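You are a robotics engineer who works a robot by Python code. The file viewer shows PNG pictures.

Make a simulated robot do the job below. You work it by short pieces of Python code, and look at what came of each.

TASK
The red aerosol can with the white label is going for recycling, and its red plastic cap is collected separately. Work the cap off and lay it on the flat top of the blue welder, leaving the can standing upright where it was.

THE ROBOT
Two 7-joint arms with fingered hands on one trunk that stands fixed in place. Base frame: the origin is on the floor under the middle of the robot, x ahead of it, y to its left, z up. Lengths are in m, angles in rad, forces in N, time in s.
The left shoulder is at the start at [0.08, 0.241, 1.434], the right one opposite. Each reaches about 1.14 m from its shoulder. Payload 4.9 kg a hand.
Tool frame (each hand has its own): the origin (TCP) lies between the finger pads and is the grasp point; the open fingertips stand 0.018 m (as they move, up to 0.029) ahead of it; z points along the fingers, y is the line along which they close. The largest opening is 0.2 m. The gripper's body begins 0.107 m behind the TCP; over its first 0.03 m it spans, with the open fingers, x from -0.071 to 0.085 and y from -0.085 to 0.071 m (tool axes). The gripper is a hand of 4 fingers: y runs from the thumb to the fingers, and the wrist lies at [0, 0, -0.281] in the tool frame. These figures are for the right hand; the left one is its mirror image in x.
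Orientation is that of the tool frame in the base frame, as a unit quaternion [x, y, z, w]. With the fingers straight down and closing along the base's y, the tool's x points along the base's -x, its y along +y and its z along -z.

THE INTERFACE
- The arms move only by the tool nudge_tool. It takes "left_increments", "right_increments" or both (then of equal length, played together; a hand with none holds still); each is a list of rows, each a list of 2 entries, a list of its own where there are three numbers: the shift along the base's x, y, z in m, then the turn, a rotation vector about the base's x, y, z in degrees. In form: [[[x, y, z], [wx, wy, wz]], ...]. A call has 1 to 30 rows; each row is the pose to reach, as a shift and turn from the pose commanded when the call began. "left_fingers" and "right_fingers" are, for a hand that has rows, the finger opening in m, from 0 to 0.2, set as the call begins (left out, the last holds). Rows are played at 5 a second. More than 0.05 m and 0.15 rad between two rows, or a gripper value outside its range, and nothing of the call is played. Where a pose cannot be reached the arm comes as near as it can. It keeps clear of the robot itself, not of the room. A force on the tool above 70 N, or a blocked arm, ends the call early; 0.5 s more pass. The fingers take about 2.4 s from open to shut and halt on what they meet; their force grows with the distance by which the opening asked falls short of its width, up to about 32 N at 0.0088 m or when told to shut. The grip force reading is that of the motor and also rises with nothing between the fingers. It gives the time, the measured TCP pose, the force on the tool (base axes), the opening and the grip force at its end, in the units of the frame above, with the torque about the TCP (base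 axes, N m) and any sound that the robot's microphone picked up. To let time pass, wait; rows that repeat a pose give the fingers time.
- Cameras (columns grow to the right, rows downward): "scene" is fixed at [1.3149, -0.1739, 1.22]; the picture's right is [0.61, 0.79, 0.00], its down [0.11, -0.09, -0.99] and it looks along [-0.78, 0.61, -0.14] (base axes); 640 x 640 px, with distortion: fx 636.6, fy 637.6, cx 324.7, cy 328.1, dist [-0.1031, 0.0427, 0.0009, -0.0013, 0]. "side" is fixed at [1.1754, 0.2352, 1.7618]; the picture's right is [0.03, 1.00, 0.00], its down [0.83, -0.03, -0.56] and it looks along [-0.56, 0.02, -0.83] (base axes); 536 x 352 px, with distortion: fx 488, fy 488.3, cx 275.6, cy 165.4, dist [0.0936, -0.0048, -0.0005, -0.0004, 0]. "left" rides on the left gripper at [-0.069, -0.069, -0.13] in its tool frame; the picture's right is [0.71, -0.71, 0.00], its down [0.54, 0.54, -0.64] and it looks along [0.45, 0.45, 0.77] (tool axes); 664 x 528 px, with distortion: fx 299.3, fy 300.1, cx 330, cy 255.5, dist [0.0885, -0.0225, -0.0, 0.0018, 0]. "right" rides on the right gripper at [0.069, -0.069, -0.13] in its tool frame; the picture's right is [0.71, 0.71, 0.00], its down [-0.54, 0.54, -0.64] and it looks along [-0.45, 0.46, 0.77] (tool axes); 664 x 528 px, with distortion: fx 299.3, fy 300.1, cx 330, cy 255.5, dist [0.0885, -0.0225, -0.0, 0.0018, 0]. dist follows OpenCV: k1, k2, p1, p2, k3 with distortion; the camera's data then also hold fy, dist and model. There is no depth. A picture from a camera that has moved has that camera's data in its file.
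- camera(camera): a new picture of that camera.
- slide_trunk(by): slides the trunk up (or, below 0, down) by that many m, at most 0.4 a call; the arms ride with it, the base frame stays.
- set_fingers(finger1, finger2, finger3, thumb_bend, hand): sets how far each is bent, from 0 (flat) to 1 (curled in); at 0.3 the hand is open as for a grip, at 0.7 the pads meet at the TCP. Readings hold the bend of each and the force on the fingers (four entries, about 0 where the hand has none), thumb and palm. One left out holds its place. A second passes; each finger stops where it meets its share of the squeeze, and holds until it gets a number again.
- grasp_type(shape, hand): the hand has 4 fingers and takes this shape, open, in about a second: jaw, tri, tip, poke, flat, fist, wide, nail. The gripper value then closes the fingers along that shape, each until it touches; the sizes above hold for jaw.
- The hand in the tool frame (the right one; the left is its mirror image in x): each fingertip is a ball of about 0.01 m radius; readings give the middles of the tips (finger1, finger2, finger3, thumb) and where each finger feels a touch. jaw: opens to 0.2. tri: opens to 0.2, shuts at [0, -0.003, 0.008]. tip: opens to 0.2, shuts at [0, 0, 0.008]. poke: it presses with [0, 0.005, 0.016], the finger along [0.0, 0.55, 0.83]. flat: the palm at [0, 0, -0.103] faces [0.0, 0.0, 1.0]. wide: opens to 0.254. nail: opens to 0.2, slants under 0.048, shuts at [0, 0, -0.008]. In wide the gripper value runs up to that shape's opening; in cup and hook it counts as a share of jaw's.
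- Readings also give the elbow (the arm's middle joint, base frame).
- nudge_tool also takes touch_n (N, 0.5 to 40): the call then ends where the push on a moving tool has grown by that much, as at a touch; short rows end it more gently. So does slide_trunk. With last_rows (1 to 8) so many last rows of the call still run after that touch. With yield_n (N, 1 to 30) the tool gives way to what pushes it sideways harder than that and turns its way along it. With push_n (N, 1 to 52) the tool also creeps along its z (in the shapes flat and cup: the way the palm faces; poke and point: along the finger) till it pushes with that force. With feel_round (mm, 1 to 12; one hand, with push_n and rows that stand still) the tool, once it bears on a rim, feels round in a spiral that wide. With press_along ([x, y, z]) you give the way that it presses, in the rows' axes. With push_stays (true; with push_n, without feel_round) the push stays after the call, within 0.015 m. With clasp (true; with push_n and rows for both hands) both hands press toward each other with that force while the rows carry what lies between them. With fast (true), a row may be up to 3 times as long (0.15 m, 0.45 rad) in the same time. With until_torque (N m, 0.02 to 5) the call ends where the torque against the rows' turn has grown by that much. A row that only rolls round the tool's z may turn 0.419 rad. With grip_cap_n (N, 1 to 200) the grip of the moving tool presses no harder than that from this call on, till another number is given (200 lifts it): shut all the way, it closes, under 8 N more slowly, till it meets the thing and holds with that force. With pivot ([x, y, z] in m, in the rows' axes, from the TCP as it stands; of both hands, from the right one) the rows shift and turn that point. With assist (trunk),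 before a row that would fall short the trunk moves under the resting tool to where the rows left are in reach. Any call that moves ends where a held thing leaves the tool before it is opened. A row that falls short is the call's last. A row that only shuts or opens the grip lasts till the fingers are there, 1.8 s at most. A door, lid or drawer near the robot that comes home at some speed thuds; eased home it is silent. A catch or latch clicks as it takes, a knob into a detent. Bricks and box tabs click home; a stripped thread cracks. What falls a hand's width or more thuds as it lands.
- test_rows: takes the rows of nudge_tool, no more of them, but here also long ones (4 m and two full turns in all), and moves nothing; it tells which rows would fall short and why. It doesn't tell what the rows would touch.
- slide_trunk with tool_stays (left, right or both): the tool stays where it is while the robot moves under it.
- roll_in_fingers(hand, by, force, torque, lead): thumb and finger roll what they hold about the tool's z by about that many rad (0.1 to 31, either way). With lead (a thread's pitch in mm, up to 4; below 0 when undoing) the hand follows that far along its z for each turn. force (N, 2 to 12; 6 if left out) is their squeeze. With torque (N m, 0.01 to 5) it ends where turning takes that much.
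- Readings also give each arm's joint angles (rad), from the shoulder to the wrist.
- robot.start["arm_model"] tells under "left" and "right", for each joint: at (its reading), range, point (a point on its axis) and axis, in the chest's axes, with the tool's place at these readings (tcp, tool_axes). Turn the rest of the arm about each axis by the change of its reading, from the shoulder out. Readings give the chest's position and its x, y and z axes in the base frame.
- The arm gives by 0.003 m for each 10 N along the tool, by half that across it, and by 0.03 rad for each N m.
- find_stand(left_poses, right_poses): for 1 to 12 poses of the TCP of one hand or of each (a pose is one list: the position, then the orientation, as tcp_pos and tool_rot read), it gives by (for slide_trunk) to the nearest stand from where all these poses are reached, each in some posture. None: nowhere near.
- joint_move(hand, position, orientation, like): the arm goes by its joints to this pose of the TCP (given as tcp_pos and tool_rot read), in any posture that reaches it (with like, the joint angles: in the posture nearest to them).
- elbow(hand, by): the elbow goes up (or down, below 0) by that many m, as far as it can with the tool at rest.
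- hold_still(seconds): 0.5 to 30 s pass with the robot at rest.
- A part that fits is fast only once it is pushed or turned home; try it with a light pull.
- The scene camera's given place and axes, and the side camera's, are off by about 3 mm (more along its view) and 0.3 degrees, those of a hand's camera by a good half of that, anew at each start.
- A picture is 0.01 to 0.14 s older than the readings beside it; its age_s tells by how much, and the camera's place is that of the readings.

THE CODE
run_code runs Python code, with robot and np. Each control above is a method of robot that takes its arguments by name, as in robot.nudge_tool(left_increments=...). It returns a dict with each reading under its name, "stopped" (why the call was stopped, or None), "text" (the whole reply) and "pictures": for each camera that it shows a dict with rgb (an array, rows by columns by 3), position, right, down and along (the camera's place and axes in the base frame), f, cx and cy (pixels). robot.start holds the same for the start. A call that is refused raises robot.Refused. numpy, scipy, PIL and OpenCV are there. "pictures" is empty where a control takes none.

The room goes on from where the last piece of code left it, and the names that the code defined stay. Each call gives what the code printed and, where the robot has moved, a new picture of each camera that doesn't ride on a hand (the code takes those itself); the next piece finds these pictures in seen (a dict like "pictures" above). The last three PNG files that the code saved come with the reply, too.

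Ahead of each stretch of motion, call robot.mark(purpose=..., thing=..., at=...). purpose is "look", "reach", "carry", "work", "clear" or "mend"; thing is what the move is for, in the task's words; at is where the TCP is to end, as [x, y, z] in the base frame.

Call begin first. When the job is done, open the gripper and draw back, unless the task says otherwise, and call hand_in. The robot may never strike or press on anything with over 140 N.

Request:
begin()

```text
The code runs in /workdir/runs/start0.
time: 0.0
left_tcp_pos: [0.4906, 0.485, 1.1536]
left_tool_rot: [0.0, 1.0, -0.003, 0.001]
left_contact_force: [0.0, -0.3, -0.4]
left_wrist_torque: [0.0, 0.0, 0.0]
left_finger_gap: 0.1998
left_finger_force: 0.0
left_shape: jaw
left_bend: [0.3, 0.3, 0.3, 0.3]
left_finger forces: [0.0, 0.0, 0.1, 0.0, 0.0, 0.0]
left_fingertips: [[-0.1099, -0.0003, 0.0079], [-0.0002, 0.1101, 0.0081], [0.1099, 0.0005, 0.0085], [-0.0002, -0.1103, 0.0077]]
left_joint angles: [-1.632, -1.159, 1.845, 2.185, 1.361, -2.012, 2.14]
left_elbow: [0.1431, 0.6511, 1.2674]
right_tcp_pos: [0.7197, 0.0254, 1.2474]
right_tool_rot: [0.0, 1.0, -0.001, 0.0]
right_contact_force: [0.5, 0.0, 0.4]
right_wrist_torque: [0.0, -0.02, -0.03]
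right_finger_gap: 0.2
right_finger_force: 0.1
right_shape: jaw
right_bend: [0.3, 0.3, 0.3, 0.3]
right_finger forces: [0.0, 0.0, 0.1, 0.0, 0.1, 0.0]
right_fingertips: [[0.1097, -0.0005, 0.0078], [-0.0003, 0.1087, 0.0075], [-0.1088, 0.0004, 0.0077], [-0.0008, -0.1097, 0.008]]
right_joint angles: [0.223, 1.368, -1.089, 1.471, 1.293, -2.016, -0.438]
right_elbow: [0.5188, -0.3056, 1.3667]
trunk travel left (down, up): [-0.452, 0.388]
chest position: [0.0057, 0.0033, 1.435]
chest axes: [[1.0, 0.0004, -0.0043], [-0.0004, 1.0, -0.0021], [0.0043, 0.0021, 1.0]]
at 0 s; pictures: scene, side
```

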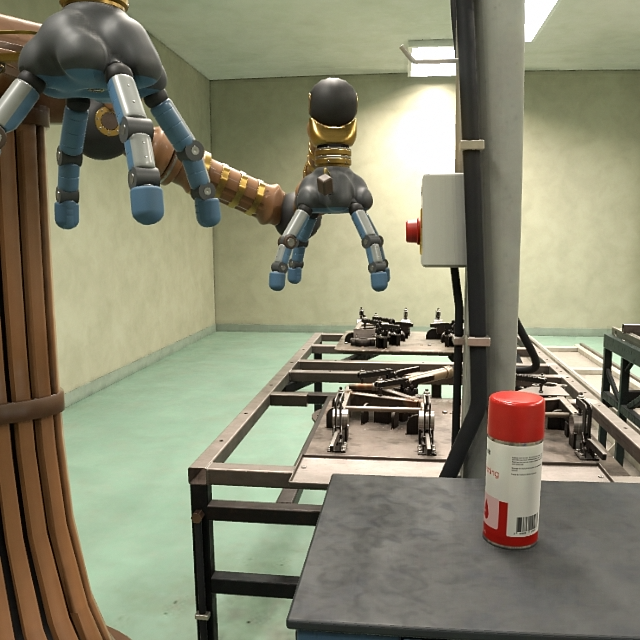

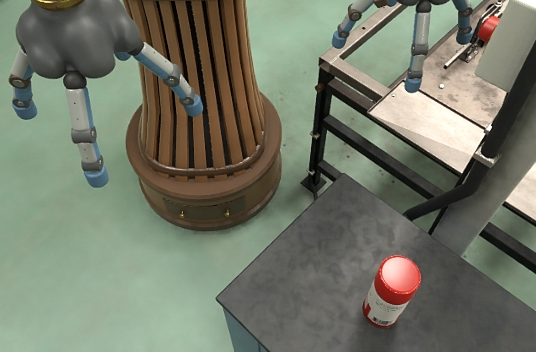

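```python
from PIL import Image
import cv2, json
print(robot.start.keys())
P={}
for c in ['scene','side','left','right']:
    r=robot.camera(camera=c)
    p=r['pictures'][c]; P[c]=p
    print(c,{k:v for k,v in p.items() if k!='rgb'})
Image.fromarray(P['left']['rgb']).save('l.png')
Image.fromarray(P['right']['rgb']).save('r.png')
Image.fromarray(P['scene']['rgb']).crop((400,360,640,600)).resize((960,960),Image.LANCZOS).save('s.png')
print(robot.start['arm_model'])
```

```text
dict_keys(['stopped', 'text', 'time', 'left_tcp_pos', 'left_tool_rot', 'left_contact_force', 'left_wrist_torque', 'left_finger_gap', 'left_finger_force', 'left_shape', 'left_bend', 'left_finger forces', 'left_fingertips', 'left_joint angles', 'left_elbow', 'right_tcp_pos', 'right_tool_rot', 'right_contact_force', 'right_wrist_torque', 'right_finger_gap', 'right_finger_force', 'right_shape', 'right_bend', 'right_finger forces', 'right_fingertips', 'right_joint angles', 'right_elbow', 'trunk travel left (down, up)', 'chest position', 'chest axes', 'pictures', 'arm_model'])
scene {'position': array([ 1.3149, -0.1739,  1.22  ]), 'right': array([0.615 , 0.7885, 0.    ]), 'down': array([ 0.1143, -0.0891, -0.9894]), 'along': array([-0.7802,  0.6086, -0.1449]), 'f': 636.6, 'cx': 324.7, 'cy': 328.1, 'fy': 637.6, 'dist': array([-0.1031,  0.0427,  0.0009, -0.0013,  0.    ]), 'model': 'radial', 'age_s': 0.053}
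side {'position': array([1.1754, 0.2352, 1.7618]), 'right': array([0.0336, 0.9994, 0.    ]), 'down': array([ 0.8287, -0.0278, -0.5589]), 'along': array([-0.5586,  0.0188, -0.8292]), 'f': 488.0, 'cx': 275.6, 'cy': 165.4, 'fy': 488.3, 'dist': array([ 0.0936, -0.0048, -0.0005, -0.0004,  0.    ]), 'model': 'radial', 'age_s': 0.075}
left {'position': array([0.5582, 0.4169, 1.2842]), 'right': array([-7.060e-01, -7.082e-01,  1.000e-04]), 'down': array([-0.5443,  0.5427,  0.6396]), 'along': array([-0.453 ,  0.4515, -0.7687]), 'f': 299.3, 'cx': 330.0, 'cy': 255.5, 'fy': 300.1, 'dist': array([ 0.0885, -0.0225, -0.    ,  0.0018,  0.    ]), 'model': 'radial', 'age_s': 0.044}
right {'position': array([ 0.6515, -0.0445,  1.3777]), 'right': array([-7.070e-01,  7.072e-01,  4.000e-04]), 'down': array([0.5426, 0.542 , 0.6417]), 'along': array([ 0.4537,  0.4539, -0.7669]), 'f': 299.3, 'cx': 330.0, 'cy': 255.5, 'fy': 300.1, 'dist': array([ 0.0885, -0.0225, -0.    ,  0.0018,  0.    ]), 'model': 'radial', 'age_s': 0.048}
{'left': {'at': [-1.63258, -1.15942, 1.84516, 2.18428, 1.36205, -2.01306, 2.14065], 'range': [[-1.8675, 1.8675], [-1.15192, 2.16421], [-2.56563, 2.56563], [0.03491, 2.56563], [-2.86234, 2.86234], [-2.00713, 2.00713], [-3.00197, 3.00197]], 'point': [[0.0733, 0.2377, 0.1113], [0.0738, 0.238, 0.001], [0.0816, 0.3608, -0.0524], [0.1399, 0.6494, -0.1664], [0.2648, 0.6171, -0.1163], [0.4772, 0.4802, 0.0059], [0.4779, 0.4803, -0.0641]], 'axis': [[-0.0043, -0.0021, 1.0], [-0.9981, 0.0618, -0.0042], [-0.0583, -0.9156, 0.3977], [0.2504, -0.3991, -0.882], [-0.7565, 0.4878, -0.4355], [-0.5391, -0.8422, -0.0069], [-0.0107, -0.0014, 0.9999]], 'slides': [False, False, False, False, False, False, False], 'tcp': [0.4802, 0.4806, -0.2748], 'tool_axes': [[-0.9999, -0.0004, -0.0107], [-0.0004, 1.0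, 0.0014], [0.0107, 0.0014, -0.9999]]}, 'right': {'at': [0.2234, 1.36869, -1.08856, 1.47096, 1.29259, -2.01516, -0.43755], 'range': [[-1.8675, 1.8675], [-1.15192, 2.16421], [-2.56563, 2.56563], [0.03491, 2.56563], [-2.86234, 2.86234], [-2.00713, 2.00713], [-3.00197, 3.00197]], 'point': [[0.0733, -0.2442, 0.1103], [0.0738, -0.2439, 0.0], [0.2021, -0.273, -0.0265], [0.5132, -0.3059, -0.0692], [0.6015, -0.2105, -0.0217], [0.7078, 0.0187, 0.1005], [0.7084, 0.019, 0.0305]], 'axis': [[0.0043, 0.0021, -1.0], [-0.2216, -0.9751, -0.003], [0.9562, -0.2167, -0.197], [0.0669, -0.4934, 0.8672], [0.379, 0.8166, 0.4354], [0.9059, -0.4235, 0.0058], [0.0078, 0.003, -1.0]], 'slides': [False, False, False, False, False, False, False], 'tcp': [0.71, 0.0196, -0.1802], 'tool_axes': [[-1.0, -0.0003, -0.0078], [-0.0003, 1.0, 0.003], [0.0078, 0.003, -1.0]]}}
at 0 s; pictures: l.png, r.png, s.png
```

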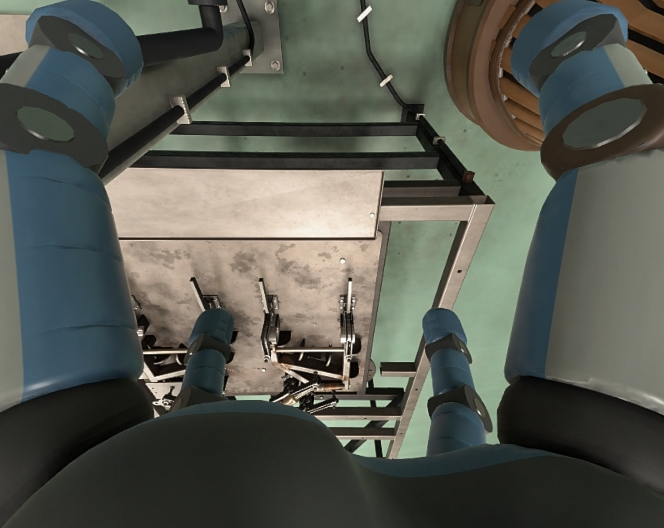

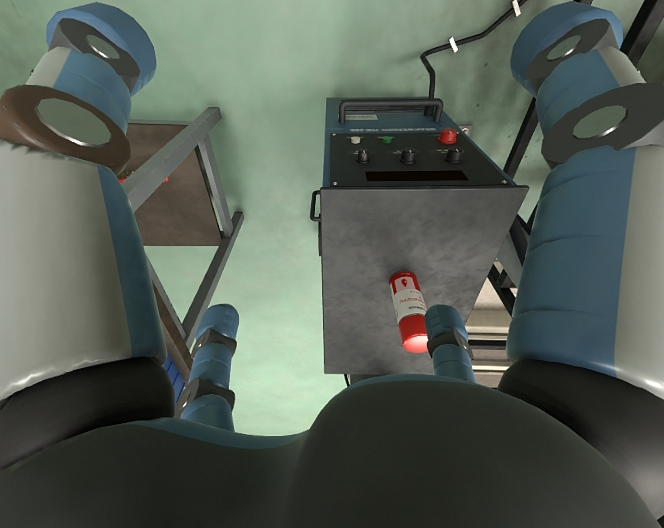

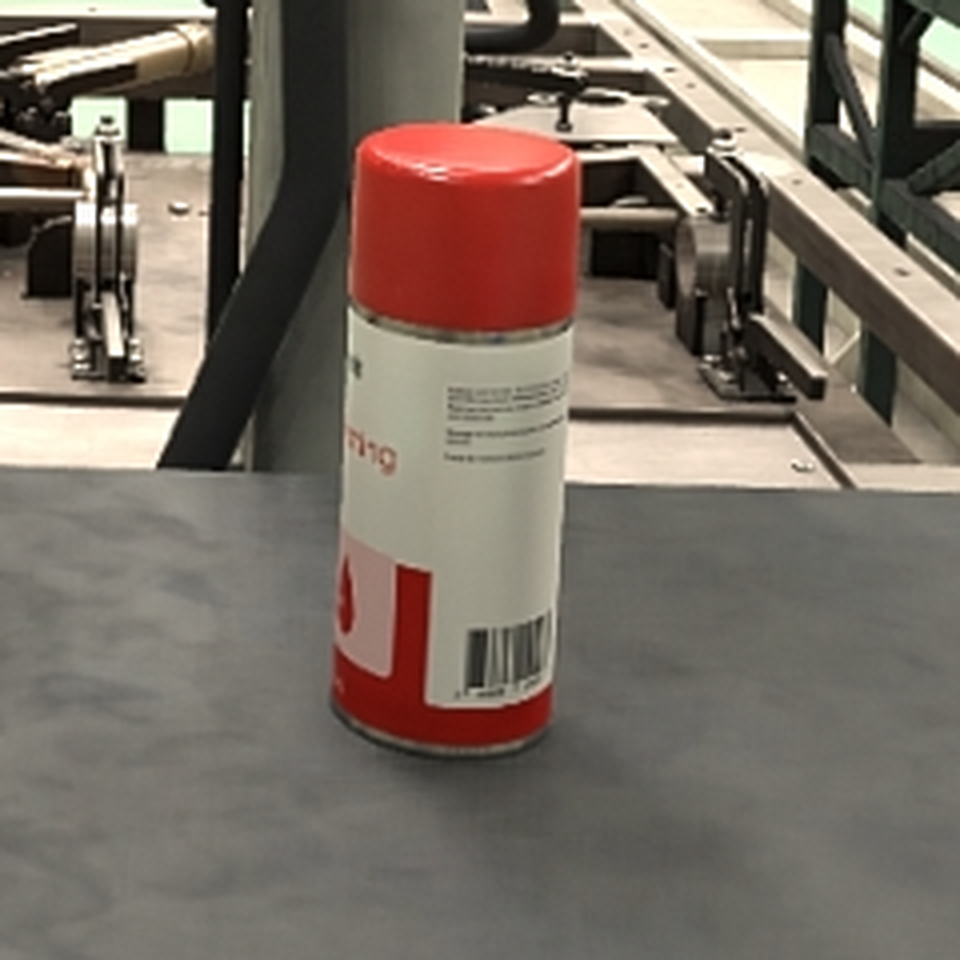

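```python
Image.fromarray(P['side']['rgb']).crop((340,240,440,340)).resize((1000,1000),Image.BICUBIC).save('a.png')
Image.fromarray(P['right']['rgb']).crop((360,260,460,360)).resize((1000,1000),Image.BICUBIC).save('b.png')
Image.fromarray(P['side']['rgb']).resize((1608,1056),Image.BICUBIC).save('c.png')
def K(p): return np.array([[p['f'],0,p['cx']],[0,p['fy'],p['cy']],[0,0,1.]])
def Rc(p): return np.array([p['right'],p['down'],p['along']])
def ray(p,u,v):
    n=cv2.undistortPoints(np.array([[[u,v]]],float),K(p),np.array(p['dist'],float))[0,0]
    d=Rc(p).T@np.array([n[0],n[1],1]); return np.array(p['position']),d/np.linalg.norm(d)
def proj(p,X):
    X=np.atleast_2d(np.array(X,float)); Y=(X-p['position'])@Rc(p).T
    return cv2.projectPoints(Y,np.zeros(3),np.zeros(3),K(p),np.array(p['dist'],float))[0][:,0]
def tri(*obs):
    A=np.zeros((3,3));b=np.zeros(3)
    for p,u,v in obs:
        o,d=ray(p,u,v);M=np.eye(3)-np.outer(d,d);A+=M;b+=M@o
    X=np.linalg.solve(A,b)
    return X,[np.round(proj(p,X)[0]-[u,v],1) for p,u,v in obs]
def onz(p,u,v,z):
    o,d=ray(p,u,v);return o+d*(z-o[2])/d[2]
print(tri((P['scene'],516.5,398),(P['side'],400,273)))
print(tri((P['scene'],332,475),(P['side'],342,174),(P['right'],528,186)))
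print(tri((P['scene'],287,622),(P['side'],216,299),(P['right'],320,188)))
```

```text
(array([0.89264114, 0.43763011, 1.03451785]), [array([0.4, 0.1]), array([-0.2, -0.3])])
(array([0.58790954, 0.40463245, 0.85480702]), [array([-1.4,  1. ]), array([ 1.1, -1.7]), array([-2.5,  1.1])])
(array([0.85933481, 0.13450391, 0.85342038]), [array([-1.2,  2.8]), array([ 0.6, -1.8]), array([-0.7,  1.4])])
at 0 s; pictures: a.png, b.png, c.png
```

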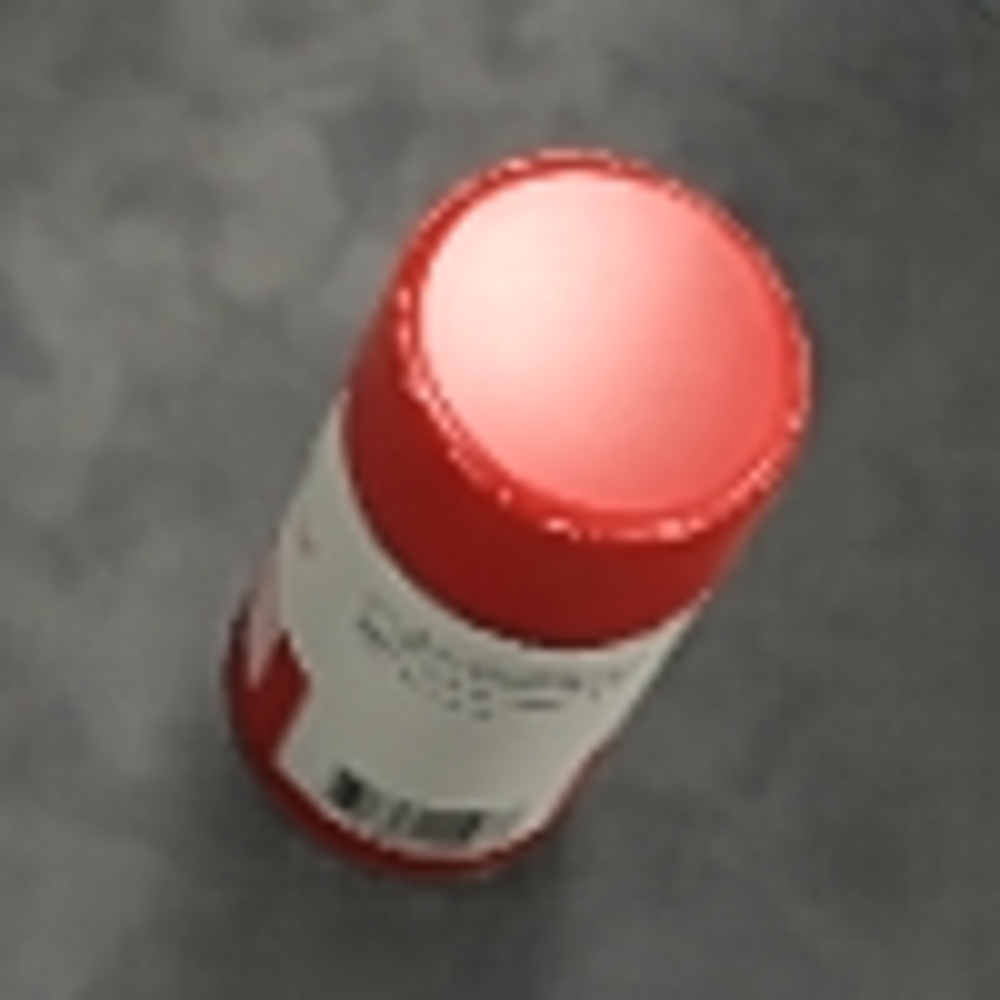

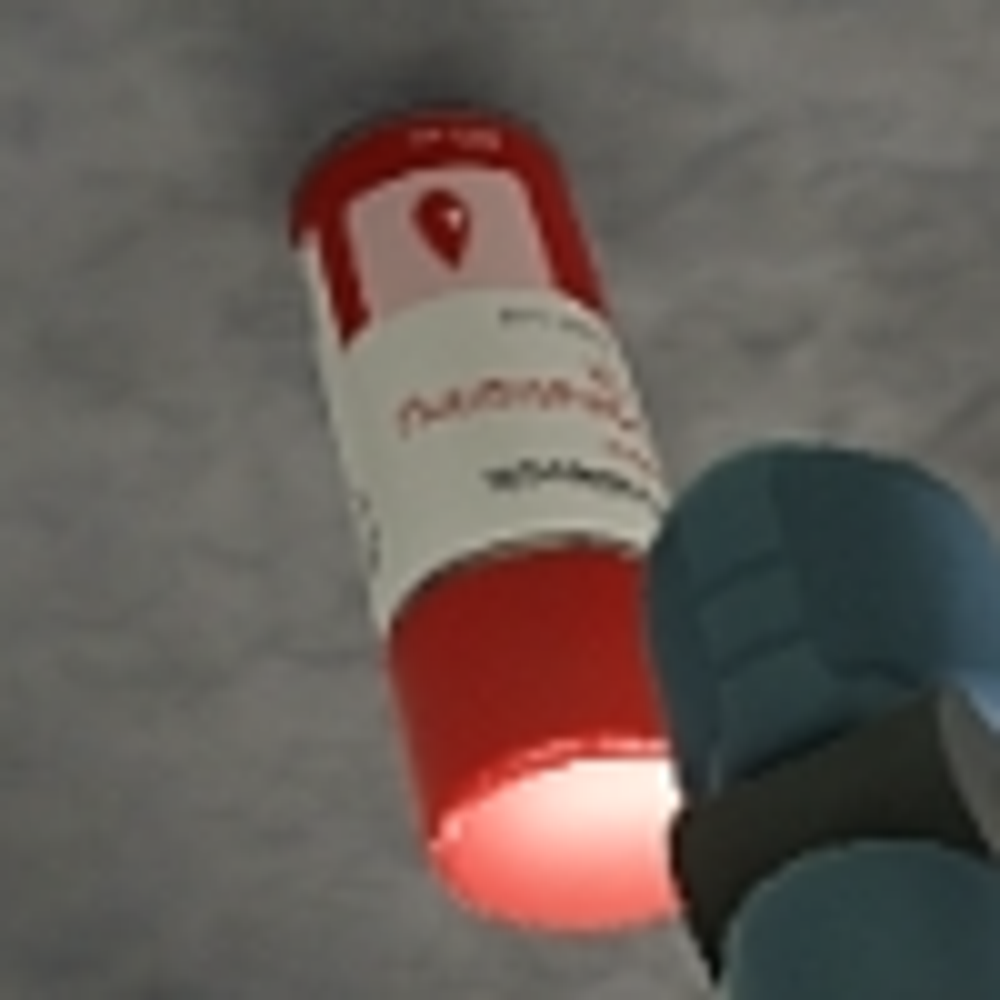

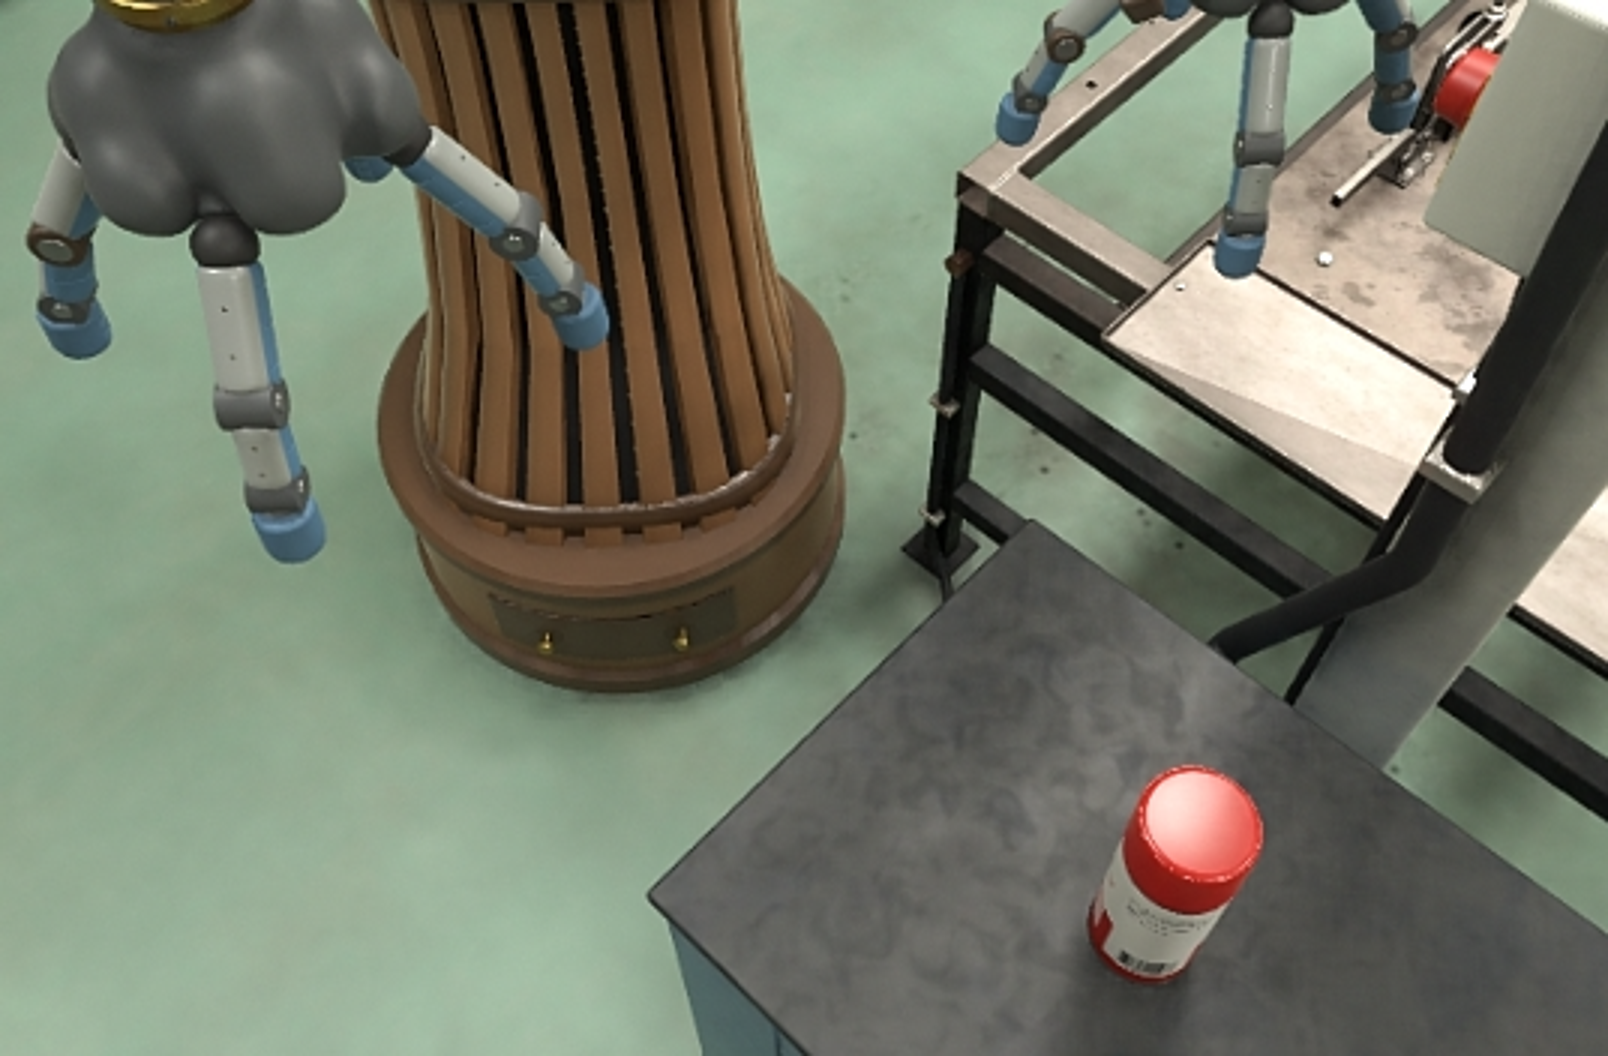

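```python
from scipy.optimize import least_squares
def circ(c,r,z,n=200):
    t=np.linspace(0,2*np.pi,n);return np.c_[c[0]+r*np.cos(t),c[1]+r*np.sin(t),np.full(n,z)]
def overlay(p,curves,box,s,name):
    im=np.array(Image.fromarray(p['rgb']).crop(box).resize((int((box[2]-box[0])*s),int((box[3]-box[1])*s)),Image.BICUBIC)).copy()
    for C in curves:
        uv=(proj(p,C)+0.5-np.array(box[:2]))*s-0.5
        for a in uv: cv2.circle(im,(int(round(a[0])),int(round(a[1]))),1,(0,255,255),-1)
    Image.fromarray(im).save(name)
c=[0.8926,0.4376]
cv=[circ(c,0.033,z,80) for z in (0.855,0.985,1.032)]
overlay(P['scene'],cv,(440,380,600,560),5,'a.png')
overlay(P['side'],cv,(340,240,440,340),8,'b.png')
overlay(P['right'],cv,(360,260,460,360),8,'c.png')
print('btn',tri((P['scene'],414,231),(P['side'],487,30)))
print('box corner',tri((P['scene'],421,266),(P['side'],475,74)))
print('clip',tri((P['scene'],478,342),(P['side'],488,160)))
for uv in [(324,373),(528,186),(320,188)]: print(onz(P['right'],*uv,0.855))
for uv in [(536,313),(342,174),(216,299)]: print(onz(P['side'],*uv,0.855))
print(onz(P['scene'],640,483,0.855))
```

```text
btn (array([0.57144964, 0.59039581, 1.22751641]), [array([-1.1, -0.4]), array([0.9, 0.9])])
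box corner (array([0.6045482 , 0.58018162, 1.17004582]), [array([1.7, 0.5]), array([-1.3, -1.2])])
clip (array([0.69631961, 0.61753227, 1.0543939 ]), [array([2.5, 0.6]), array([-1.7, -1.7])])
[1.33425487 0.60963802 0.855     ]
[0.58402799 0.40542961 0.855     ]
[0.85571295 0.13282617 0.855     ]
[0.90300432 0.71702723 0.855     ]
[0.59237279 0.40172616 0.855     ]
[0.86320595 0.13370238 0.855     ]
[0.90798552 0.74633283 0.855     ]
at 0 s; pictures: a.png, b.png, c.png
```

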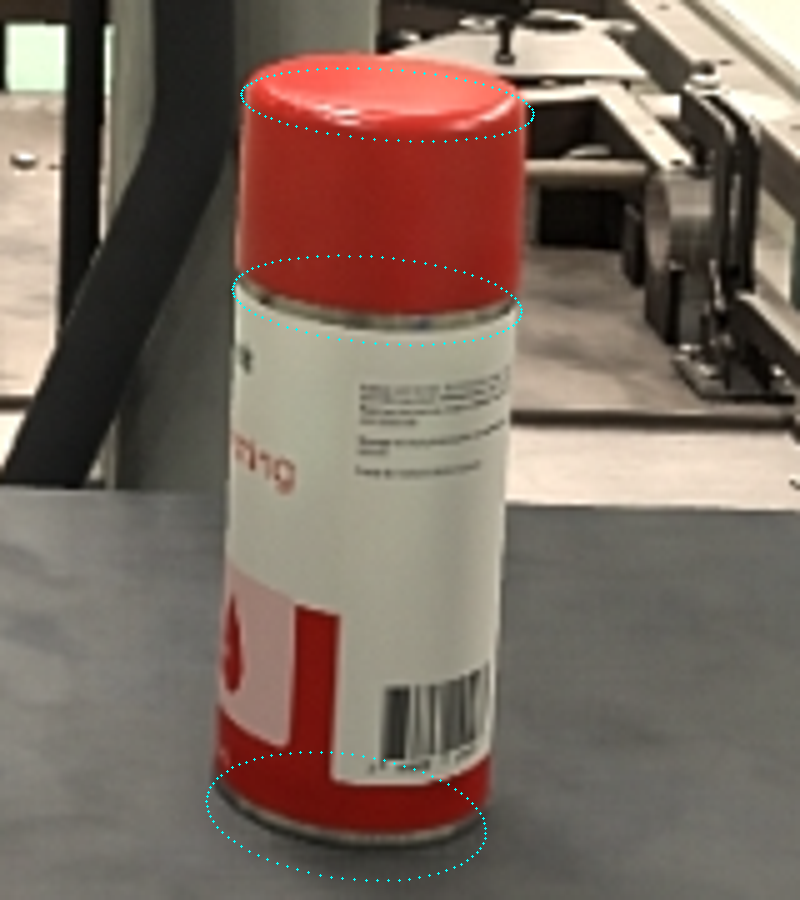

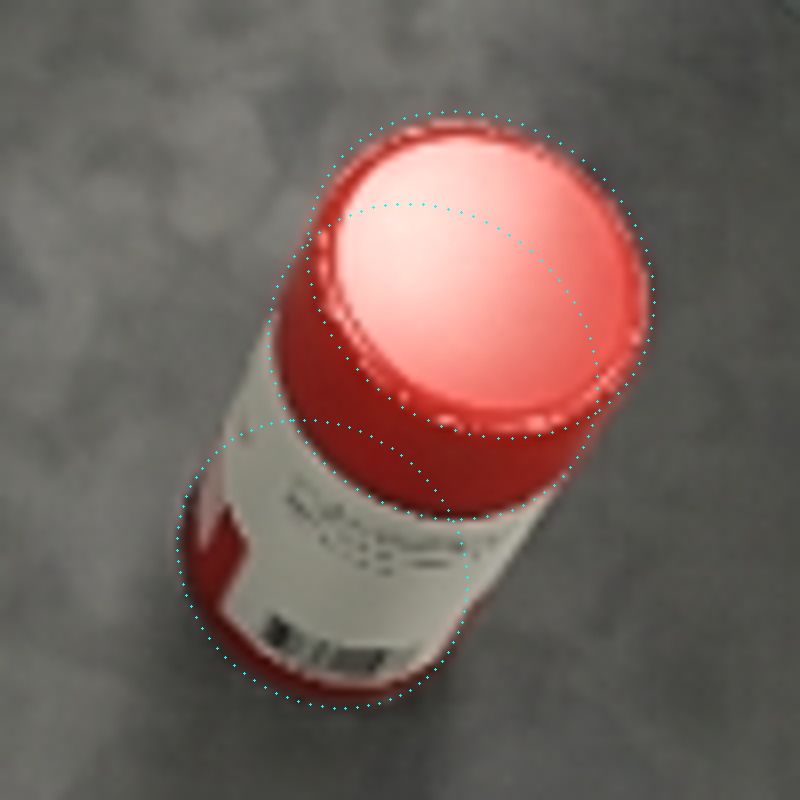

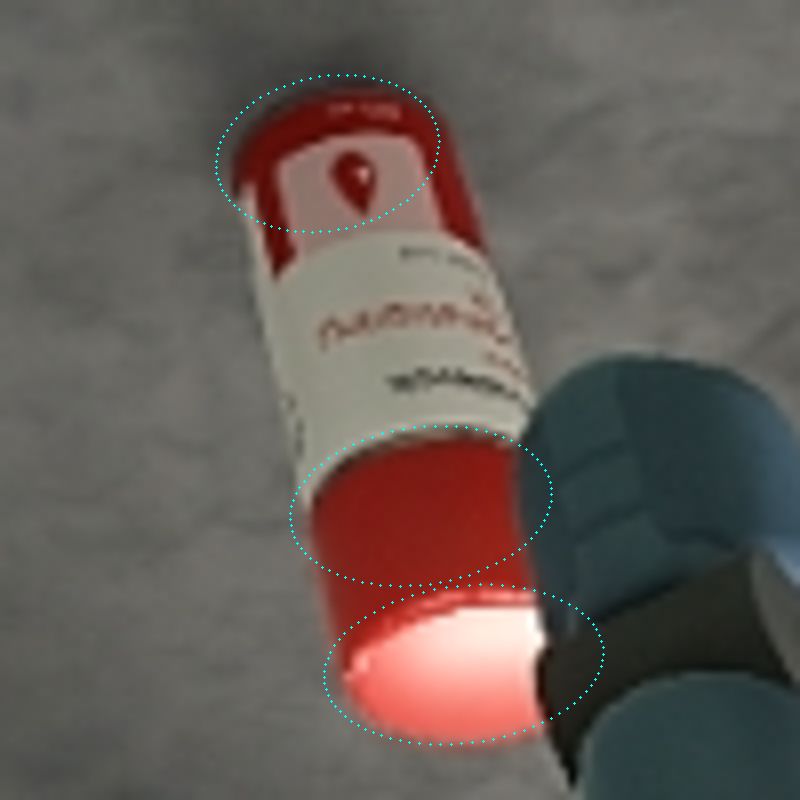

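```python
from scipy.spatial.transform import Rotation as Rot, Slerp
np.set_printoptions(precision=4,suppress=True)
CAN=np.array([0.893,0.438])
def side_R(phi,pitch,cam):  # cam: 'left'/'right'/'up' = where the hand camera stands
    phi,pitch=np.radians([phi,pitch])
    z=np.array([np.cos(phi)*np.cos(pitch),np.sin(phi)*np.cos(pitch),-np.sin(pitch)])
    l=np.array([-np.sin(phi),np.cos(phi),0]); u=np.cross(z,l)
    d={'left':l,'right':-l,'up':u}[cam]   # (x-y)/sqrt2
    e=np.cross(z,d)                       # (x+y)/sqrt2
    x=(d+e)/np.sqrt(2); y=(e-d)/np.sqrt(2)
    return Rot.from_matrix(np.c_[x,y,z])
Rdown=Rot.from_quat([0,1,0,0])
S=robot.start
for cam in ['left','right','up']:
    R=side_R(42,15,cam)
    print(cam,R.as_quat(),np.degrees((R*Rdown.inv()).magnitude()))
    r=robot.find_stand(left_poses=[[*CAN,1.015,0,1,0,0],[*CAN,1.085,0,1,0,0],[0.755,0.385,0.885,0,1,0,0]],right_poses=[[*CAN,0.925,*R.as_quat()]])
    print(r['text'])
# FK
AM=S['arm_model']
def fk(hand,q,chest,axes=np.eye(3)):
    m=AM[hand]; pts=np.array(m['point']+[m['tcp']],float); ax=np.array(m['axis'],float); T=np.array(m['tool_axes'],float).T
    for i in range(7):
        R=Rot.from_rotvec(ax[i]/np.linalg.norm(ax[i])*(q[i]-m['at'][i])).as_matrix()
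        pts[i+1:]=(pts[i+1:]-pts[i])@R.T+pts[i]; ax[i+1:]=ax[i+1:]@R.T; T=R@T
    A=np.array(axes).T
    return pts@A.T+chest, A@T
print(fk('left',S['left_joint angles'],np.array(S['chest position']),S['chest axes']))
print('table corner',tri((P['scene'],190,470),(P['side'],320,58)))
```

```text
left [0.5755 0.5461 0.6086 0.0159] 113.7991189446388
by: None
right [-0.5461  0.5755 -0.0159  0.6086] 109.73374734490768
by: None
up [ 0.7931 -0.0208  0.4416 -0.419 ] 177.62004075059662
by: None
(array([[0.0794, 0.2413, 1.5455],
       [0.0794, 0.2413, 1.4352],
       [0.0869, 0.364 , 1.3814],
       [0.1444, 0.6524, 1.2665],
       [0.2695, 0.6202, 1.3161],
       [0.4825, 0.4837, 1.4377],
       [0.483 , 0.4836, 1.3677],
       [0.4847, 0.4835, 1.157 ]]), array([[-0.9999, -0.0005,  0.0079],
       [-0.0005,  1.    , -0.0007],
       [-0.0079, -0.0007, -0.9999]]))
table corner (array([0.0831, 0.4083, 0.7114]), [array([-1. , -0.5]), array([0.6, 0.6])])
at 0 s; pictures: scene, side
```

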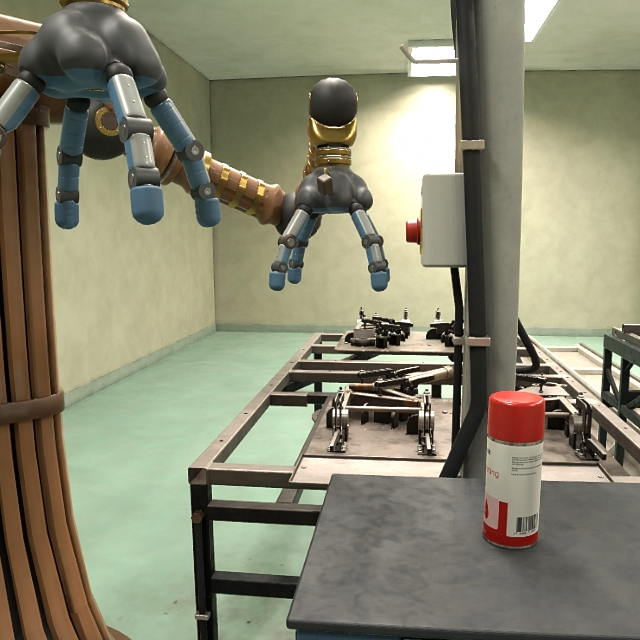

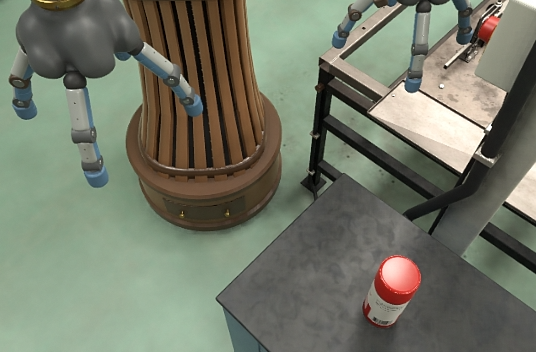

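```python
def fs(**k): return robot.find_stand(**k)['text']
print('L cap',fs(left_poses=[[*CAN,1.015,0,1,0,0]]))
print('L up',fs(left_poses=[[*CAN,1.085,0,1,0,0]]))
print('L place',fs(left_poses=[[0.755,0.385,0.885,0,1,0,0]]))
for cam in ['left','right','up']:
  for pitch in (10,15,20,25):
    print('R',cam,pitch,fs(right_poses=[[*CAN,0.925,*side_R(42,pitch,cam).as_quat()]]))
def tiltR(deg,az=13.6,yaw=0):
    a=np.radians(az); ax=np.array([np.sin(a),-np.cos(a),0])
    return Rot.from_rotvec(ax*np.radians(deg))*Rot.from_euler('z',yaw,degrees=True)*Rdown
print(tiltR(10).apply([0,0,1]))
for t in (3,5,8,10,15,20):
    print('L tilt',t,fs(left_poses=[[*CAN,1.015,*tiltR(t).as_quat()]]),fs(left_poses=[[*CAN,1.075,*tiltR(t).as_quat()]]))
d=np.array([*CAN,1.10])-S['left_tcp_pos']
print(robot.test_rows(left_increments=[[list(d),[0,0,0]]])['text'])
```

```text
L cap by: None
L up by: None
L place by: -0.2
R left 10 by: -0.4
R left 15 by: -0.4
R left 20 by: -0.4
R left 25 by: -0.3
R right 10 by: -0.4
R right 15 by: -0.4
R right 20 by: -0.4
R right 25 by: -0.3
R up 10 by: -0.4
R up 15 by: -0.4
R up 20 by: -0.4
R up 25 by: -0.3
[ 0.1688  0.0408 -0.9848]
L tilt 3 by: None by: None
L tilt 5 by: -0.1 by: 0.0
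L tilt 8 by: -0.1 by: 0.0
L tilt 10 by: -0.1 by: 0.0
L tilt 15 by: -0.1 by: 0.0
L tilt 20 by: -0.1 by: 0.0
left hand would fall short: row 1 (row 1: joint 1, 2, 6 at its end (1 is at the shoulder); short by 0.307 m and 0.0 rad; another posture of the arm reaches the last pose; with assist the robot looks for a place from which the rows are in reach)
left fingertips at the last pose, as now bent (base frame): [[1.001, 0.437, 1.093], [0.891, 0.547, 1.093], [0.781, 0.437, 1.092], [0.891, 0.327, 1.093]]
at 0 s; pictures: scene, side
```

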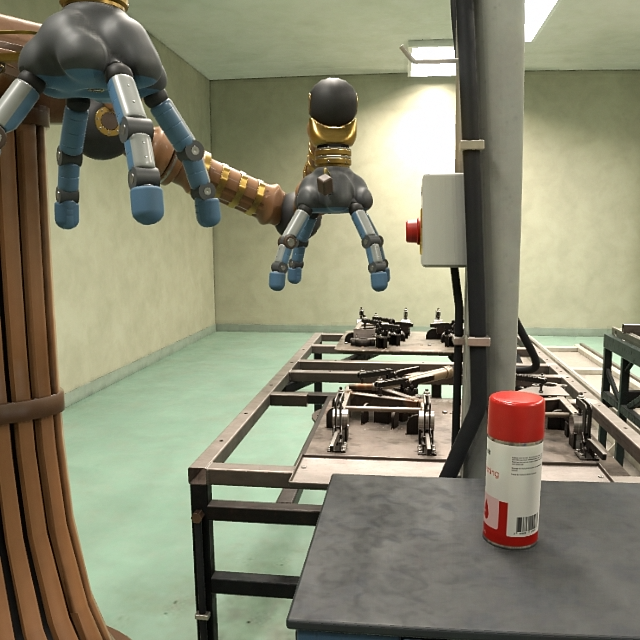

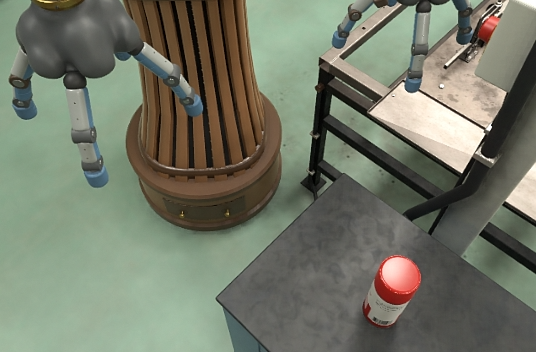

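```python
R0=Rot.from_quat(S['right_tool_rot']); p0=np.array(S['right_tcp_pos'])
for cam in ['left','right']:
  R=side_R(42,15,cam)
  for by in (0.1,0.15,0.2,0.3,0.4):
    tgt=np.array([*CAN,0.925+by]); z=R.apply([0,0,1])
    rv=np.degrees((R*R0.inv()).as_rotvec())
    rows=[[list(tgt-0.12*z-p0),list(rv)],[list(tgt-p0),list(rv)]]
    print(cam,by,robot.test_rows(right_increments=rows)['text'].split('\n')[0])
r=robot.test_rows(right_increments=rows); print({k:v for k,v in r.items() if k!='pictures'})
```

```text
left 0.1 every row is in reach
left 0.15 every row is in reach
left 0.2 every row is in reach
left 0.3 every row is in reach
left 0.4 every row is in reach
right 0.1 every row is in reach
right 0.15 every row is in reach
right 0.2 every row is in reach
right 0.3 every row is in reach
right 0.4 every row is in reach
{'stopped': None, 'text': 'every row is in reach\nright fingertips at the last pose, as now bent (base frame): [[0.935, 0.371, 1.25], [0.832, 0.485, 1.25], [0.862, 0.512, 1.399], [0.966, 0.397, 1.399]]', 'every row is in reach': '', 'right fingertips at the last pose, as now bent (base frame)': [[0.935, 0.371, 1.25], [0.832, 0.485, 1.25], [0.862, 0.512, 1.399], [0.966, 0.397, 1.399]]}
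at 0 s; pictures: scene, side
```

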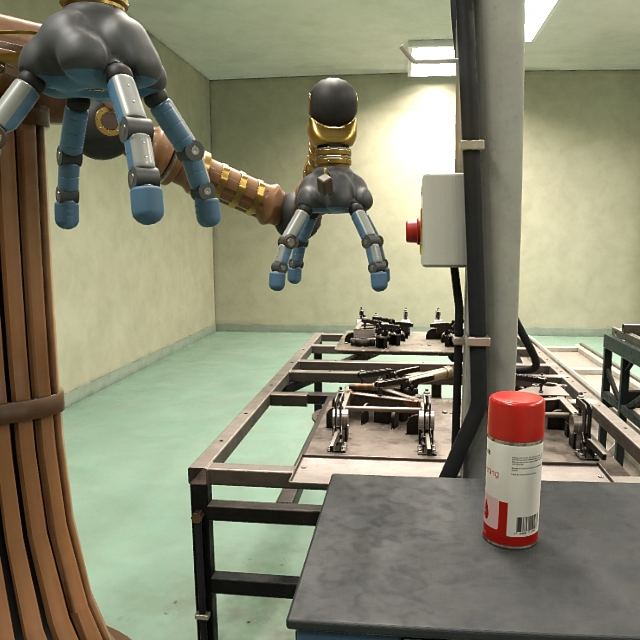

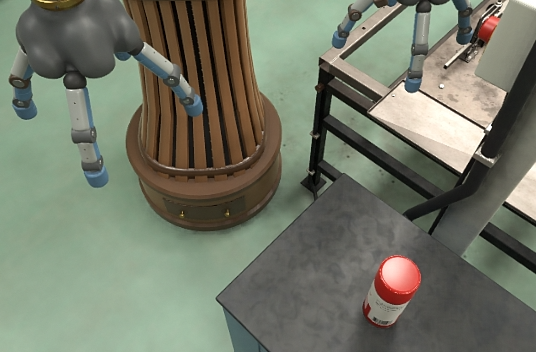

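```python
import time
CH=np.array(S['chest position']); CA=S['chest axes']
def rodr(a,t):
    Kx=np.array([[0,-a[2],a[1]],[a[2],0,-a[0]],[-a[1],a[0],0]]);return np.eye(3)+np.sin(t)*Kx+(1-np.cos(t))*Kx@Kx
MD={h:(np.array(AM[h]['point']+[AM[h]['tcp']],float),np.array(AM[h]['axis'])/np.linalg.norm(AM[h]['axis'],axis=1)[:,None],np.array(AM[h]['tool_axes'],float).T,np.array(AM[h]['at']),np.array(AM[h]['range'])) for h in AM}
def fk(hand,q,dz=0,full=False):
    pts,ax,T,at,rg=MD[hand]; pts=pts.copy();ax=ax.copy()
    for i in range(7):
        R=rodr(ax[i],q[i]-at[i]); pts[i+1:]=(pts[i+1:]-pts[i])@R.T+pts[i]; ax[i+1:]=ax[i+1:]@R.T; T=R@T
    A=np.array(CA).T
    o=(pts@A.T+CH+[0,0,dz],A@T)
    return o+(ax@A.T,) if full else o
def ik(hand,p,R,q,dz=0,it=60):
    q=np.array(q,float); rg=MD[hand][4]
    for k in range(it):
        pts,T,ax=fk(hand,q,dz,True)
        e=np.r_[p-pts[7],0.3*Rot.from_matrix(R@T.T).as_rotvec()]
        if np.linalg.norm(e)<2e-4: return q,True
        J=np.r_[np.cross(ax,pts[7]-pts[:7]).T,0.3*ax.T]
        dq=J.T@np.linalg.solve(J@J.T+1e-4*np.eye(6),e); dq*=min(1,0.4/np.abs(dq).max())
        q=np.clip(q+dq,rg[:,0],rg[:,1])
    return q,False
qL0=np.array(S['left_joint angles'])
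def pathstat(qa,qb,dz=0):
    a=fk('left',qa,dz)[0][7];b=fk('left',qb,dz)[0][7];u=(b-a)/np.linalg.norm(b-a)
    X=np.array([fk('left',qa+(qb-qa)*s,dz)[0][7] for s in np.linspace(0,1,21)])
    t=np.clip((X-a)@u,0,np.linalg.norm(b-a)); dev=np.linalg.norm(X-a-np.outer(t,u),axis=1).max()
    return dev,min(a[2],b[2])-X[:,2].min(),X
rng=np.random.default_rng(0)
for tgt,R in [(np.array([0.87,0.43,1.12]),tiltR(5)),(np.array([0.7,0.3,1.15]),tiltR(0))]:
    out=[]
    for k in range(150):
        rg=MD['left'][4]; q,ok=ik('left',tgt,R.as_matrix(),rng.uniform(rg[:,0],rg[:,1]))
        if ok:
            d,s,X=pathstat(qL0,q); out.append((max(d/0.2,s/0.05),d,s,q))
    out.sort(key=lambda x:x[0]); print(tgt,len(out))
    for o in out[:8]: print(round(o[1],3),round(o[2],3),o[3].round(2),fk('left',o[3])[0][3].round(2))
```

```text
[0.87 0.43 1.12] 87
0.88 0.221 [ 0.57  1.89 -2.36  1.03  2.28 -1.06  1.74] [0.46 0.45 1.55]
0.863 0.225 [ 0.61  1.86 -2.27  1.03  2.18 -1.1   1.77] [0.46 0.46 1.54]
0.914 0.212 [ 0.5   1.95 -2.57  1.03  2.5  -0.99  1.65] [0.47 0.43 1.57]
0.836 0.23 [ 0.65  1.8  -2.14  1.03  2.05 -1.16  1.81] [0.45 0.48 1.52]
0.817 0.233 [ 0.67  1.77 -2.06  1.03  1.96 -1.2   1.83] [0.45 0.49 1.5 ]
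0.809 0.234 [ 0.67  1.75 -2.02  1.03  1.93 -1.21  1.84] [0.45 0.49 1.5 ]
0.257 0.245 [-0.    1.09  0.51  1.03  2.66  1.92 -2.04] [0.49 0.26 1.26]
0.249 0.245 [ 0.09  1.05  0.3   1.03  2.86  1.96 -1.95] [0.48 0.29 1.25]
[0.7  0.3  1.15] 54
0.197 0.101 [-0.72  1.42  1.44  1.72  1.7   1.72 -2.56] [ 0.44 -0.02  1.38]
0.2 0.105 [-0.64  1.16  1.16  1.72  1.96  2.01 -2.48] [0.44 0.02 1.27]
0.2 0.105 [-0.64  1.16  1.16  1.72  1.96  2.01 -2.48] [0.44 0.02 1.27]
0.2 0.105 [-0.64  1.16  1.16  1.72  1.96  2.01 -2.48] [0.44 0.02 1.27]
0.194 0.107 [-0.72  1.65  1.65  1.72  1.51  1.48 -2.57] [ 0.44 -0.02  1.47]
0.207 0.153 [-0.61  2.02  2.04  1.72  1.15  1.08 -2.46] [0.44 0.03 1.61]
0.636 0.219 [ 0.86  1.88 -1.89  1.72  1.85 -1.23  2.33] [0.39 0.54 1.56]
0.579 0.225 [ 0.9   1.76 -1.76  1.72  1.73 -1.36  2.36] [0.39 0.56 1.51]
at 0 s; pictures: none, as the robot has not moved
```

```python
pL0=np.array(S['left_tcp_pos']); RL0=Rot.from_quat(S['left_tool_rot'])
def row(p,R,p0,R0): return [[float(v) for v in (np.array(p)-p0)],[float(v) for v in np.degrees((R*R0.inv()).as_rotvec())]]
fin=(np.array([0.86,0.42,1.14]),tiltR(5))
t=time.time()
for via in [(0.6,0.35,1.15),(0.7,0.35,1.15),(0.55,0.25,1.1),(0.7,0.35,1.05)]:
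    for pitch in (0,45,90):
        rows=[row(via,tiltR(pitch,0),pL0,RL0),row(*fin,pL0,RL0)]
        print(via,pitch,robot.test_rows(left_increments=rows)['text'].split('\n')[0][:230])
print(time.time()-t)
```

```text
(0.6, 0.35, 1.15) 0 left hand would fall short: row 1, 2 (row 1: joint 1, 2, 6 at its end (1 is at the shoulder); short by 0.078 m and 0.0 rad; another posture of the arm reaches the last pose; with assist the robot looks for a place from which the r
(0.6, 0.35, 1.15) 45 left hand would fall short: row 2 (row 2: joint 1, 2 at its end (1 is at the shoulder); short by 0.178 m and 0.454 rad; another posture of the arm reaches the last pose; with assist the robot looks for a place from which the rows 
(0.6, 0.35, 1.15) 90 left hand would fall short: row 1, 2 (row 1: joint 4 at its end (1 is at the shoulder); short by 0.084 m and 0.768 rad; another posture of the arm reaches the last pose; with assist the robot looks for a place from which the rows 
(0.7, 0.35, 1.15) 0 left hand would fall short: row 1, 2 (row 1: joint 1, 2, 6 at its end (1 is at the shoulder); short by 0.158 m and 0.0 rad; another posture of the arm reaches the last pose; with assist the robot looks for a place from which the r
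(0.7, 0.35, 1.15) 45 left hand would fall short: row 2 (row 2: joint 1, 2 at its end (1 is at the shoulder); short by 0.152 m and 0.611 rad; another posture of the arm reaches the last pose; with assist the robot looks for a place from which the rows 
(0.7, 0.35, 1.15) 90 left hand would fall short: row 2 (row 2: joint 1, 2 at its end (1 is at the shoulder); short by 0.091 m and 0.75 rad; another posture of the arm reaches the last pose; with assist the robot looks for a place from which the rows a
(0.55, 0.25, 1.1) 0 left hand would fall short: row 1, 2 (row 1: joint 1, 2 at its end (1 is at the shoulder); short by 0.113 m and 0.0 rad; another posture of the arm reaches the last pose; with assist the robot looks for a place from which the rows
(0.55, 0.25, 1.1) 45 left hand would fall short: row 1, 2 (row 1: joint 4 at its end (1 is at the shoulder); short by 0.079 m and 0.244 rad; another posture of the arm reaches the last pose; with assist the robot looks for a place from which the rows 
(0.55, 0.25, 1.1) 90 left hand would fall short: row 1, 2 (row 1: joint 4 at its end (1 is at the shoulder); short by 0.157 m and 0.995 rad; another posture of the arm reaches the last pose; with assist the robot looks for a place from which the rows 
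(0.7, 0.35, 1.05) 0 left hand would fall short: row 1, 2 (row 1: joint 1, 2 at its end (1 is at the shoulder); short by 0.155 m and 0.0 rad; another posture of the arm reaches the last pose; with assist the robot looks for a place from which the rows
(0.7, 0.35, 1.05) 45 left hand would fall short: row 2 (row 2: joint 1 at its end (1 is at the shoulder); short by 0.158 m and 0.559 rad; another posture of the arm reaches the last pose; with assist the robot looks for a place from which the rows are
(0.7, 0.35, 1.05) 90 left hand would fall short: row 2 (row 2: joint 1 at its end (1 is at the shoulder); short by 0.098 m and 0.733 rad; another posture of the arm reaches the last pose; with assist the robot looks for a place from which the rows are
2.2138290405273438
at 0 s; pictures: scene, side
```

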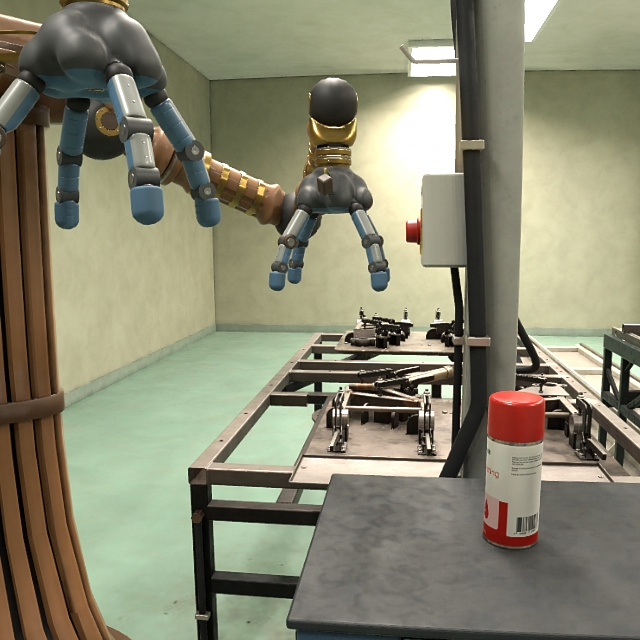

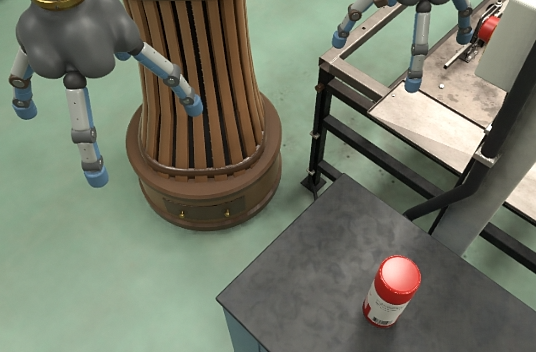

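```python
def from_wrist(w,pitch,az):
    # pitch: 0 = straight down, 90 = level, toward azimuth az
    R=tiltR(pitch,az); return np.array(w)+0.281*R.apply([0,0,1]),R
t=time.time(); good=[]
for wx in (0.3,0.36,0.42):
  for wy in (0.25,0.33,0.42):
    s=''
    for wz in (1.0,1.08,1.16):
      for pitch in (60,90):
        v=from_wrist((wx,wy,wz),pitch,0)
        rows=[row(*v,pL0,RL0),row(*fin,pL0,RL0)]
        tx=robot.test_rows(left_increments=rows)['text'].split('\n')[0]
        ok=tx.startswith('every'); s+=f" | {wz},{pitch}: "+('OK' if ok else tx[28:62])
        if ok: good.append((wx,wy,wz,pitch))
    print(wx,wy,s)
print(time.time()-t,good)
```

```text
0.3 0.25  | 1.0,60: row 2 (row 2: joint 1 at its end ( | 1.0,90: OK | 1.08,60: row 2 (row 2: joint 1 at its end ( | 1.08,90: row 1, 2 (row 1: joint 4 at its en | 1.16,60: row 1, 2 (row 1: joint 4 at its en | 1.16,90: row 1, 2 (row 1: joint 4 at its en
0.3 0.33  | 1.0,60: row 2 (row 2: joint 1 at its end ( | 1.0,90: OK | 1.08,60: row 2 (row 2: joint 1 at its end ( | 1.08,90: row 1 (row 1: joint 4 at its end ( | 1.16,60: row 2 (row 2: joint 1, 2 at its en | 1.16,90: row 1, 2 (row 1: joint 4 at its en
0.3 0.42  | 1.0,60: row 2 (row 2: joint 1 at its end ( | 1.0,90: row 2 (row 2: joint 1, 2 at its en | 1.08,60: row 2 (row 2: joint 1, 2 at its en | 1.08,90: row 2 (row 2: joint 1, 2 at its en | 1.16,60: row 2 (row 2: joint 1, 2 at its en | 1.16,90: row 2 (row 2: joint 1, 2 at its en
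0.36 0.25  | 1.0,60: row 2 (row 2: joint 1 at its end ( | 1.0,90: OK | 1.08,60: row 2 (row 2: joint 1 at its end ( | 1.08,90: OK | 1.16,60: row 2 (row 2: joint 1 at its end ( | 1.16,90: row 1, 2 (row 1: joint 4 at its en
0.36 0.33  | 1.0,60: row 2 (row 2: joint 1 at its end ( | 1.0,90: OK | 1.08,60: row 2 (row 2: joint 1 at its end ( | 1.08,90: OK | 1.16,60: row 2 (row 2: joint 1 at its end ( | 1.16,90: row 2 (row 2: joint 1, 2 at its en
0.36 0.42  | 1.0,60: row 2 (row 2: joint 1 at its end ( | 1.0,90: row 2 (row 2: joint 1, 2 at its en | 1.08,60: row 2 (row 2: joint 1 at its end ( | 1.08,90: row 2 (row 2: joint 1, 2 at its en | 1.16,60: row 2 (row 2: joint 1, 2 at its en | 1.16,90: row 2 (row 2: joint 1, 2 at its en
0.42 0.25  | 1.0,60: row 2 (row 2: joint 1 at its end ( | 1.0,90: row 2 (row 2: joint 1 at its end ( | 1.08,60: row 2 (row 2: joint 1 at its end ( | 1.08,90: OK | 1.16,60: row 2 (row 2: joint 1 at its end ( | 1.16,90: row 2 (row 2: joint 1 at its end (
0.42 0.33  | 1.0,60: row 2 (row 2: joint 1 at its end ( | 1.0,90: row 2 (row 2: joint 1 at its end ( | 1.08,60: row 2 (row 2: joint 1 at its end ( | 1.08,90: row 2 (row 2: joint 1 at its end ( | 1.16,60: row 2 (row 2: joint 1 at its end ( | 1.16,90: row 2 (row 2: joint 1, 2 at its en
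0.42 0.42  | 1.0,60: row 2 (row 2: joint 1 at its end ( | 1.0,90: row 2 (row 2: joint 1, 2 at its en | 1.08,60: row 2 (row 2: joint 1 at its end ( | 1.08,90: row 2 (row 2: joint 1, 2 at its en | 1.16,60: row 2 (row 2: joint 1, 2 at its en | 1.16,90: row 2 (row 2: joint 1, 2 at its en
10.67071533203125 [(0.3, 0.25, 1.0, 90), (0.3, 0.33, 1.0, 90), (0.36, 0.25, 1.0, 90), (0.36, 0.25, 1.08, 90), (0.36, 0.33, 1.0, 90), (0.36, 0.33, 1.08, 90), (0.42, 0.25, 1.08, 90)]
at 0 s; pictures: scene, side
```

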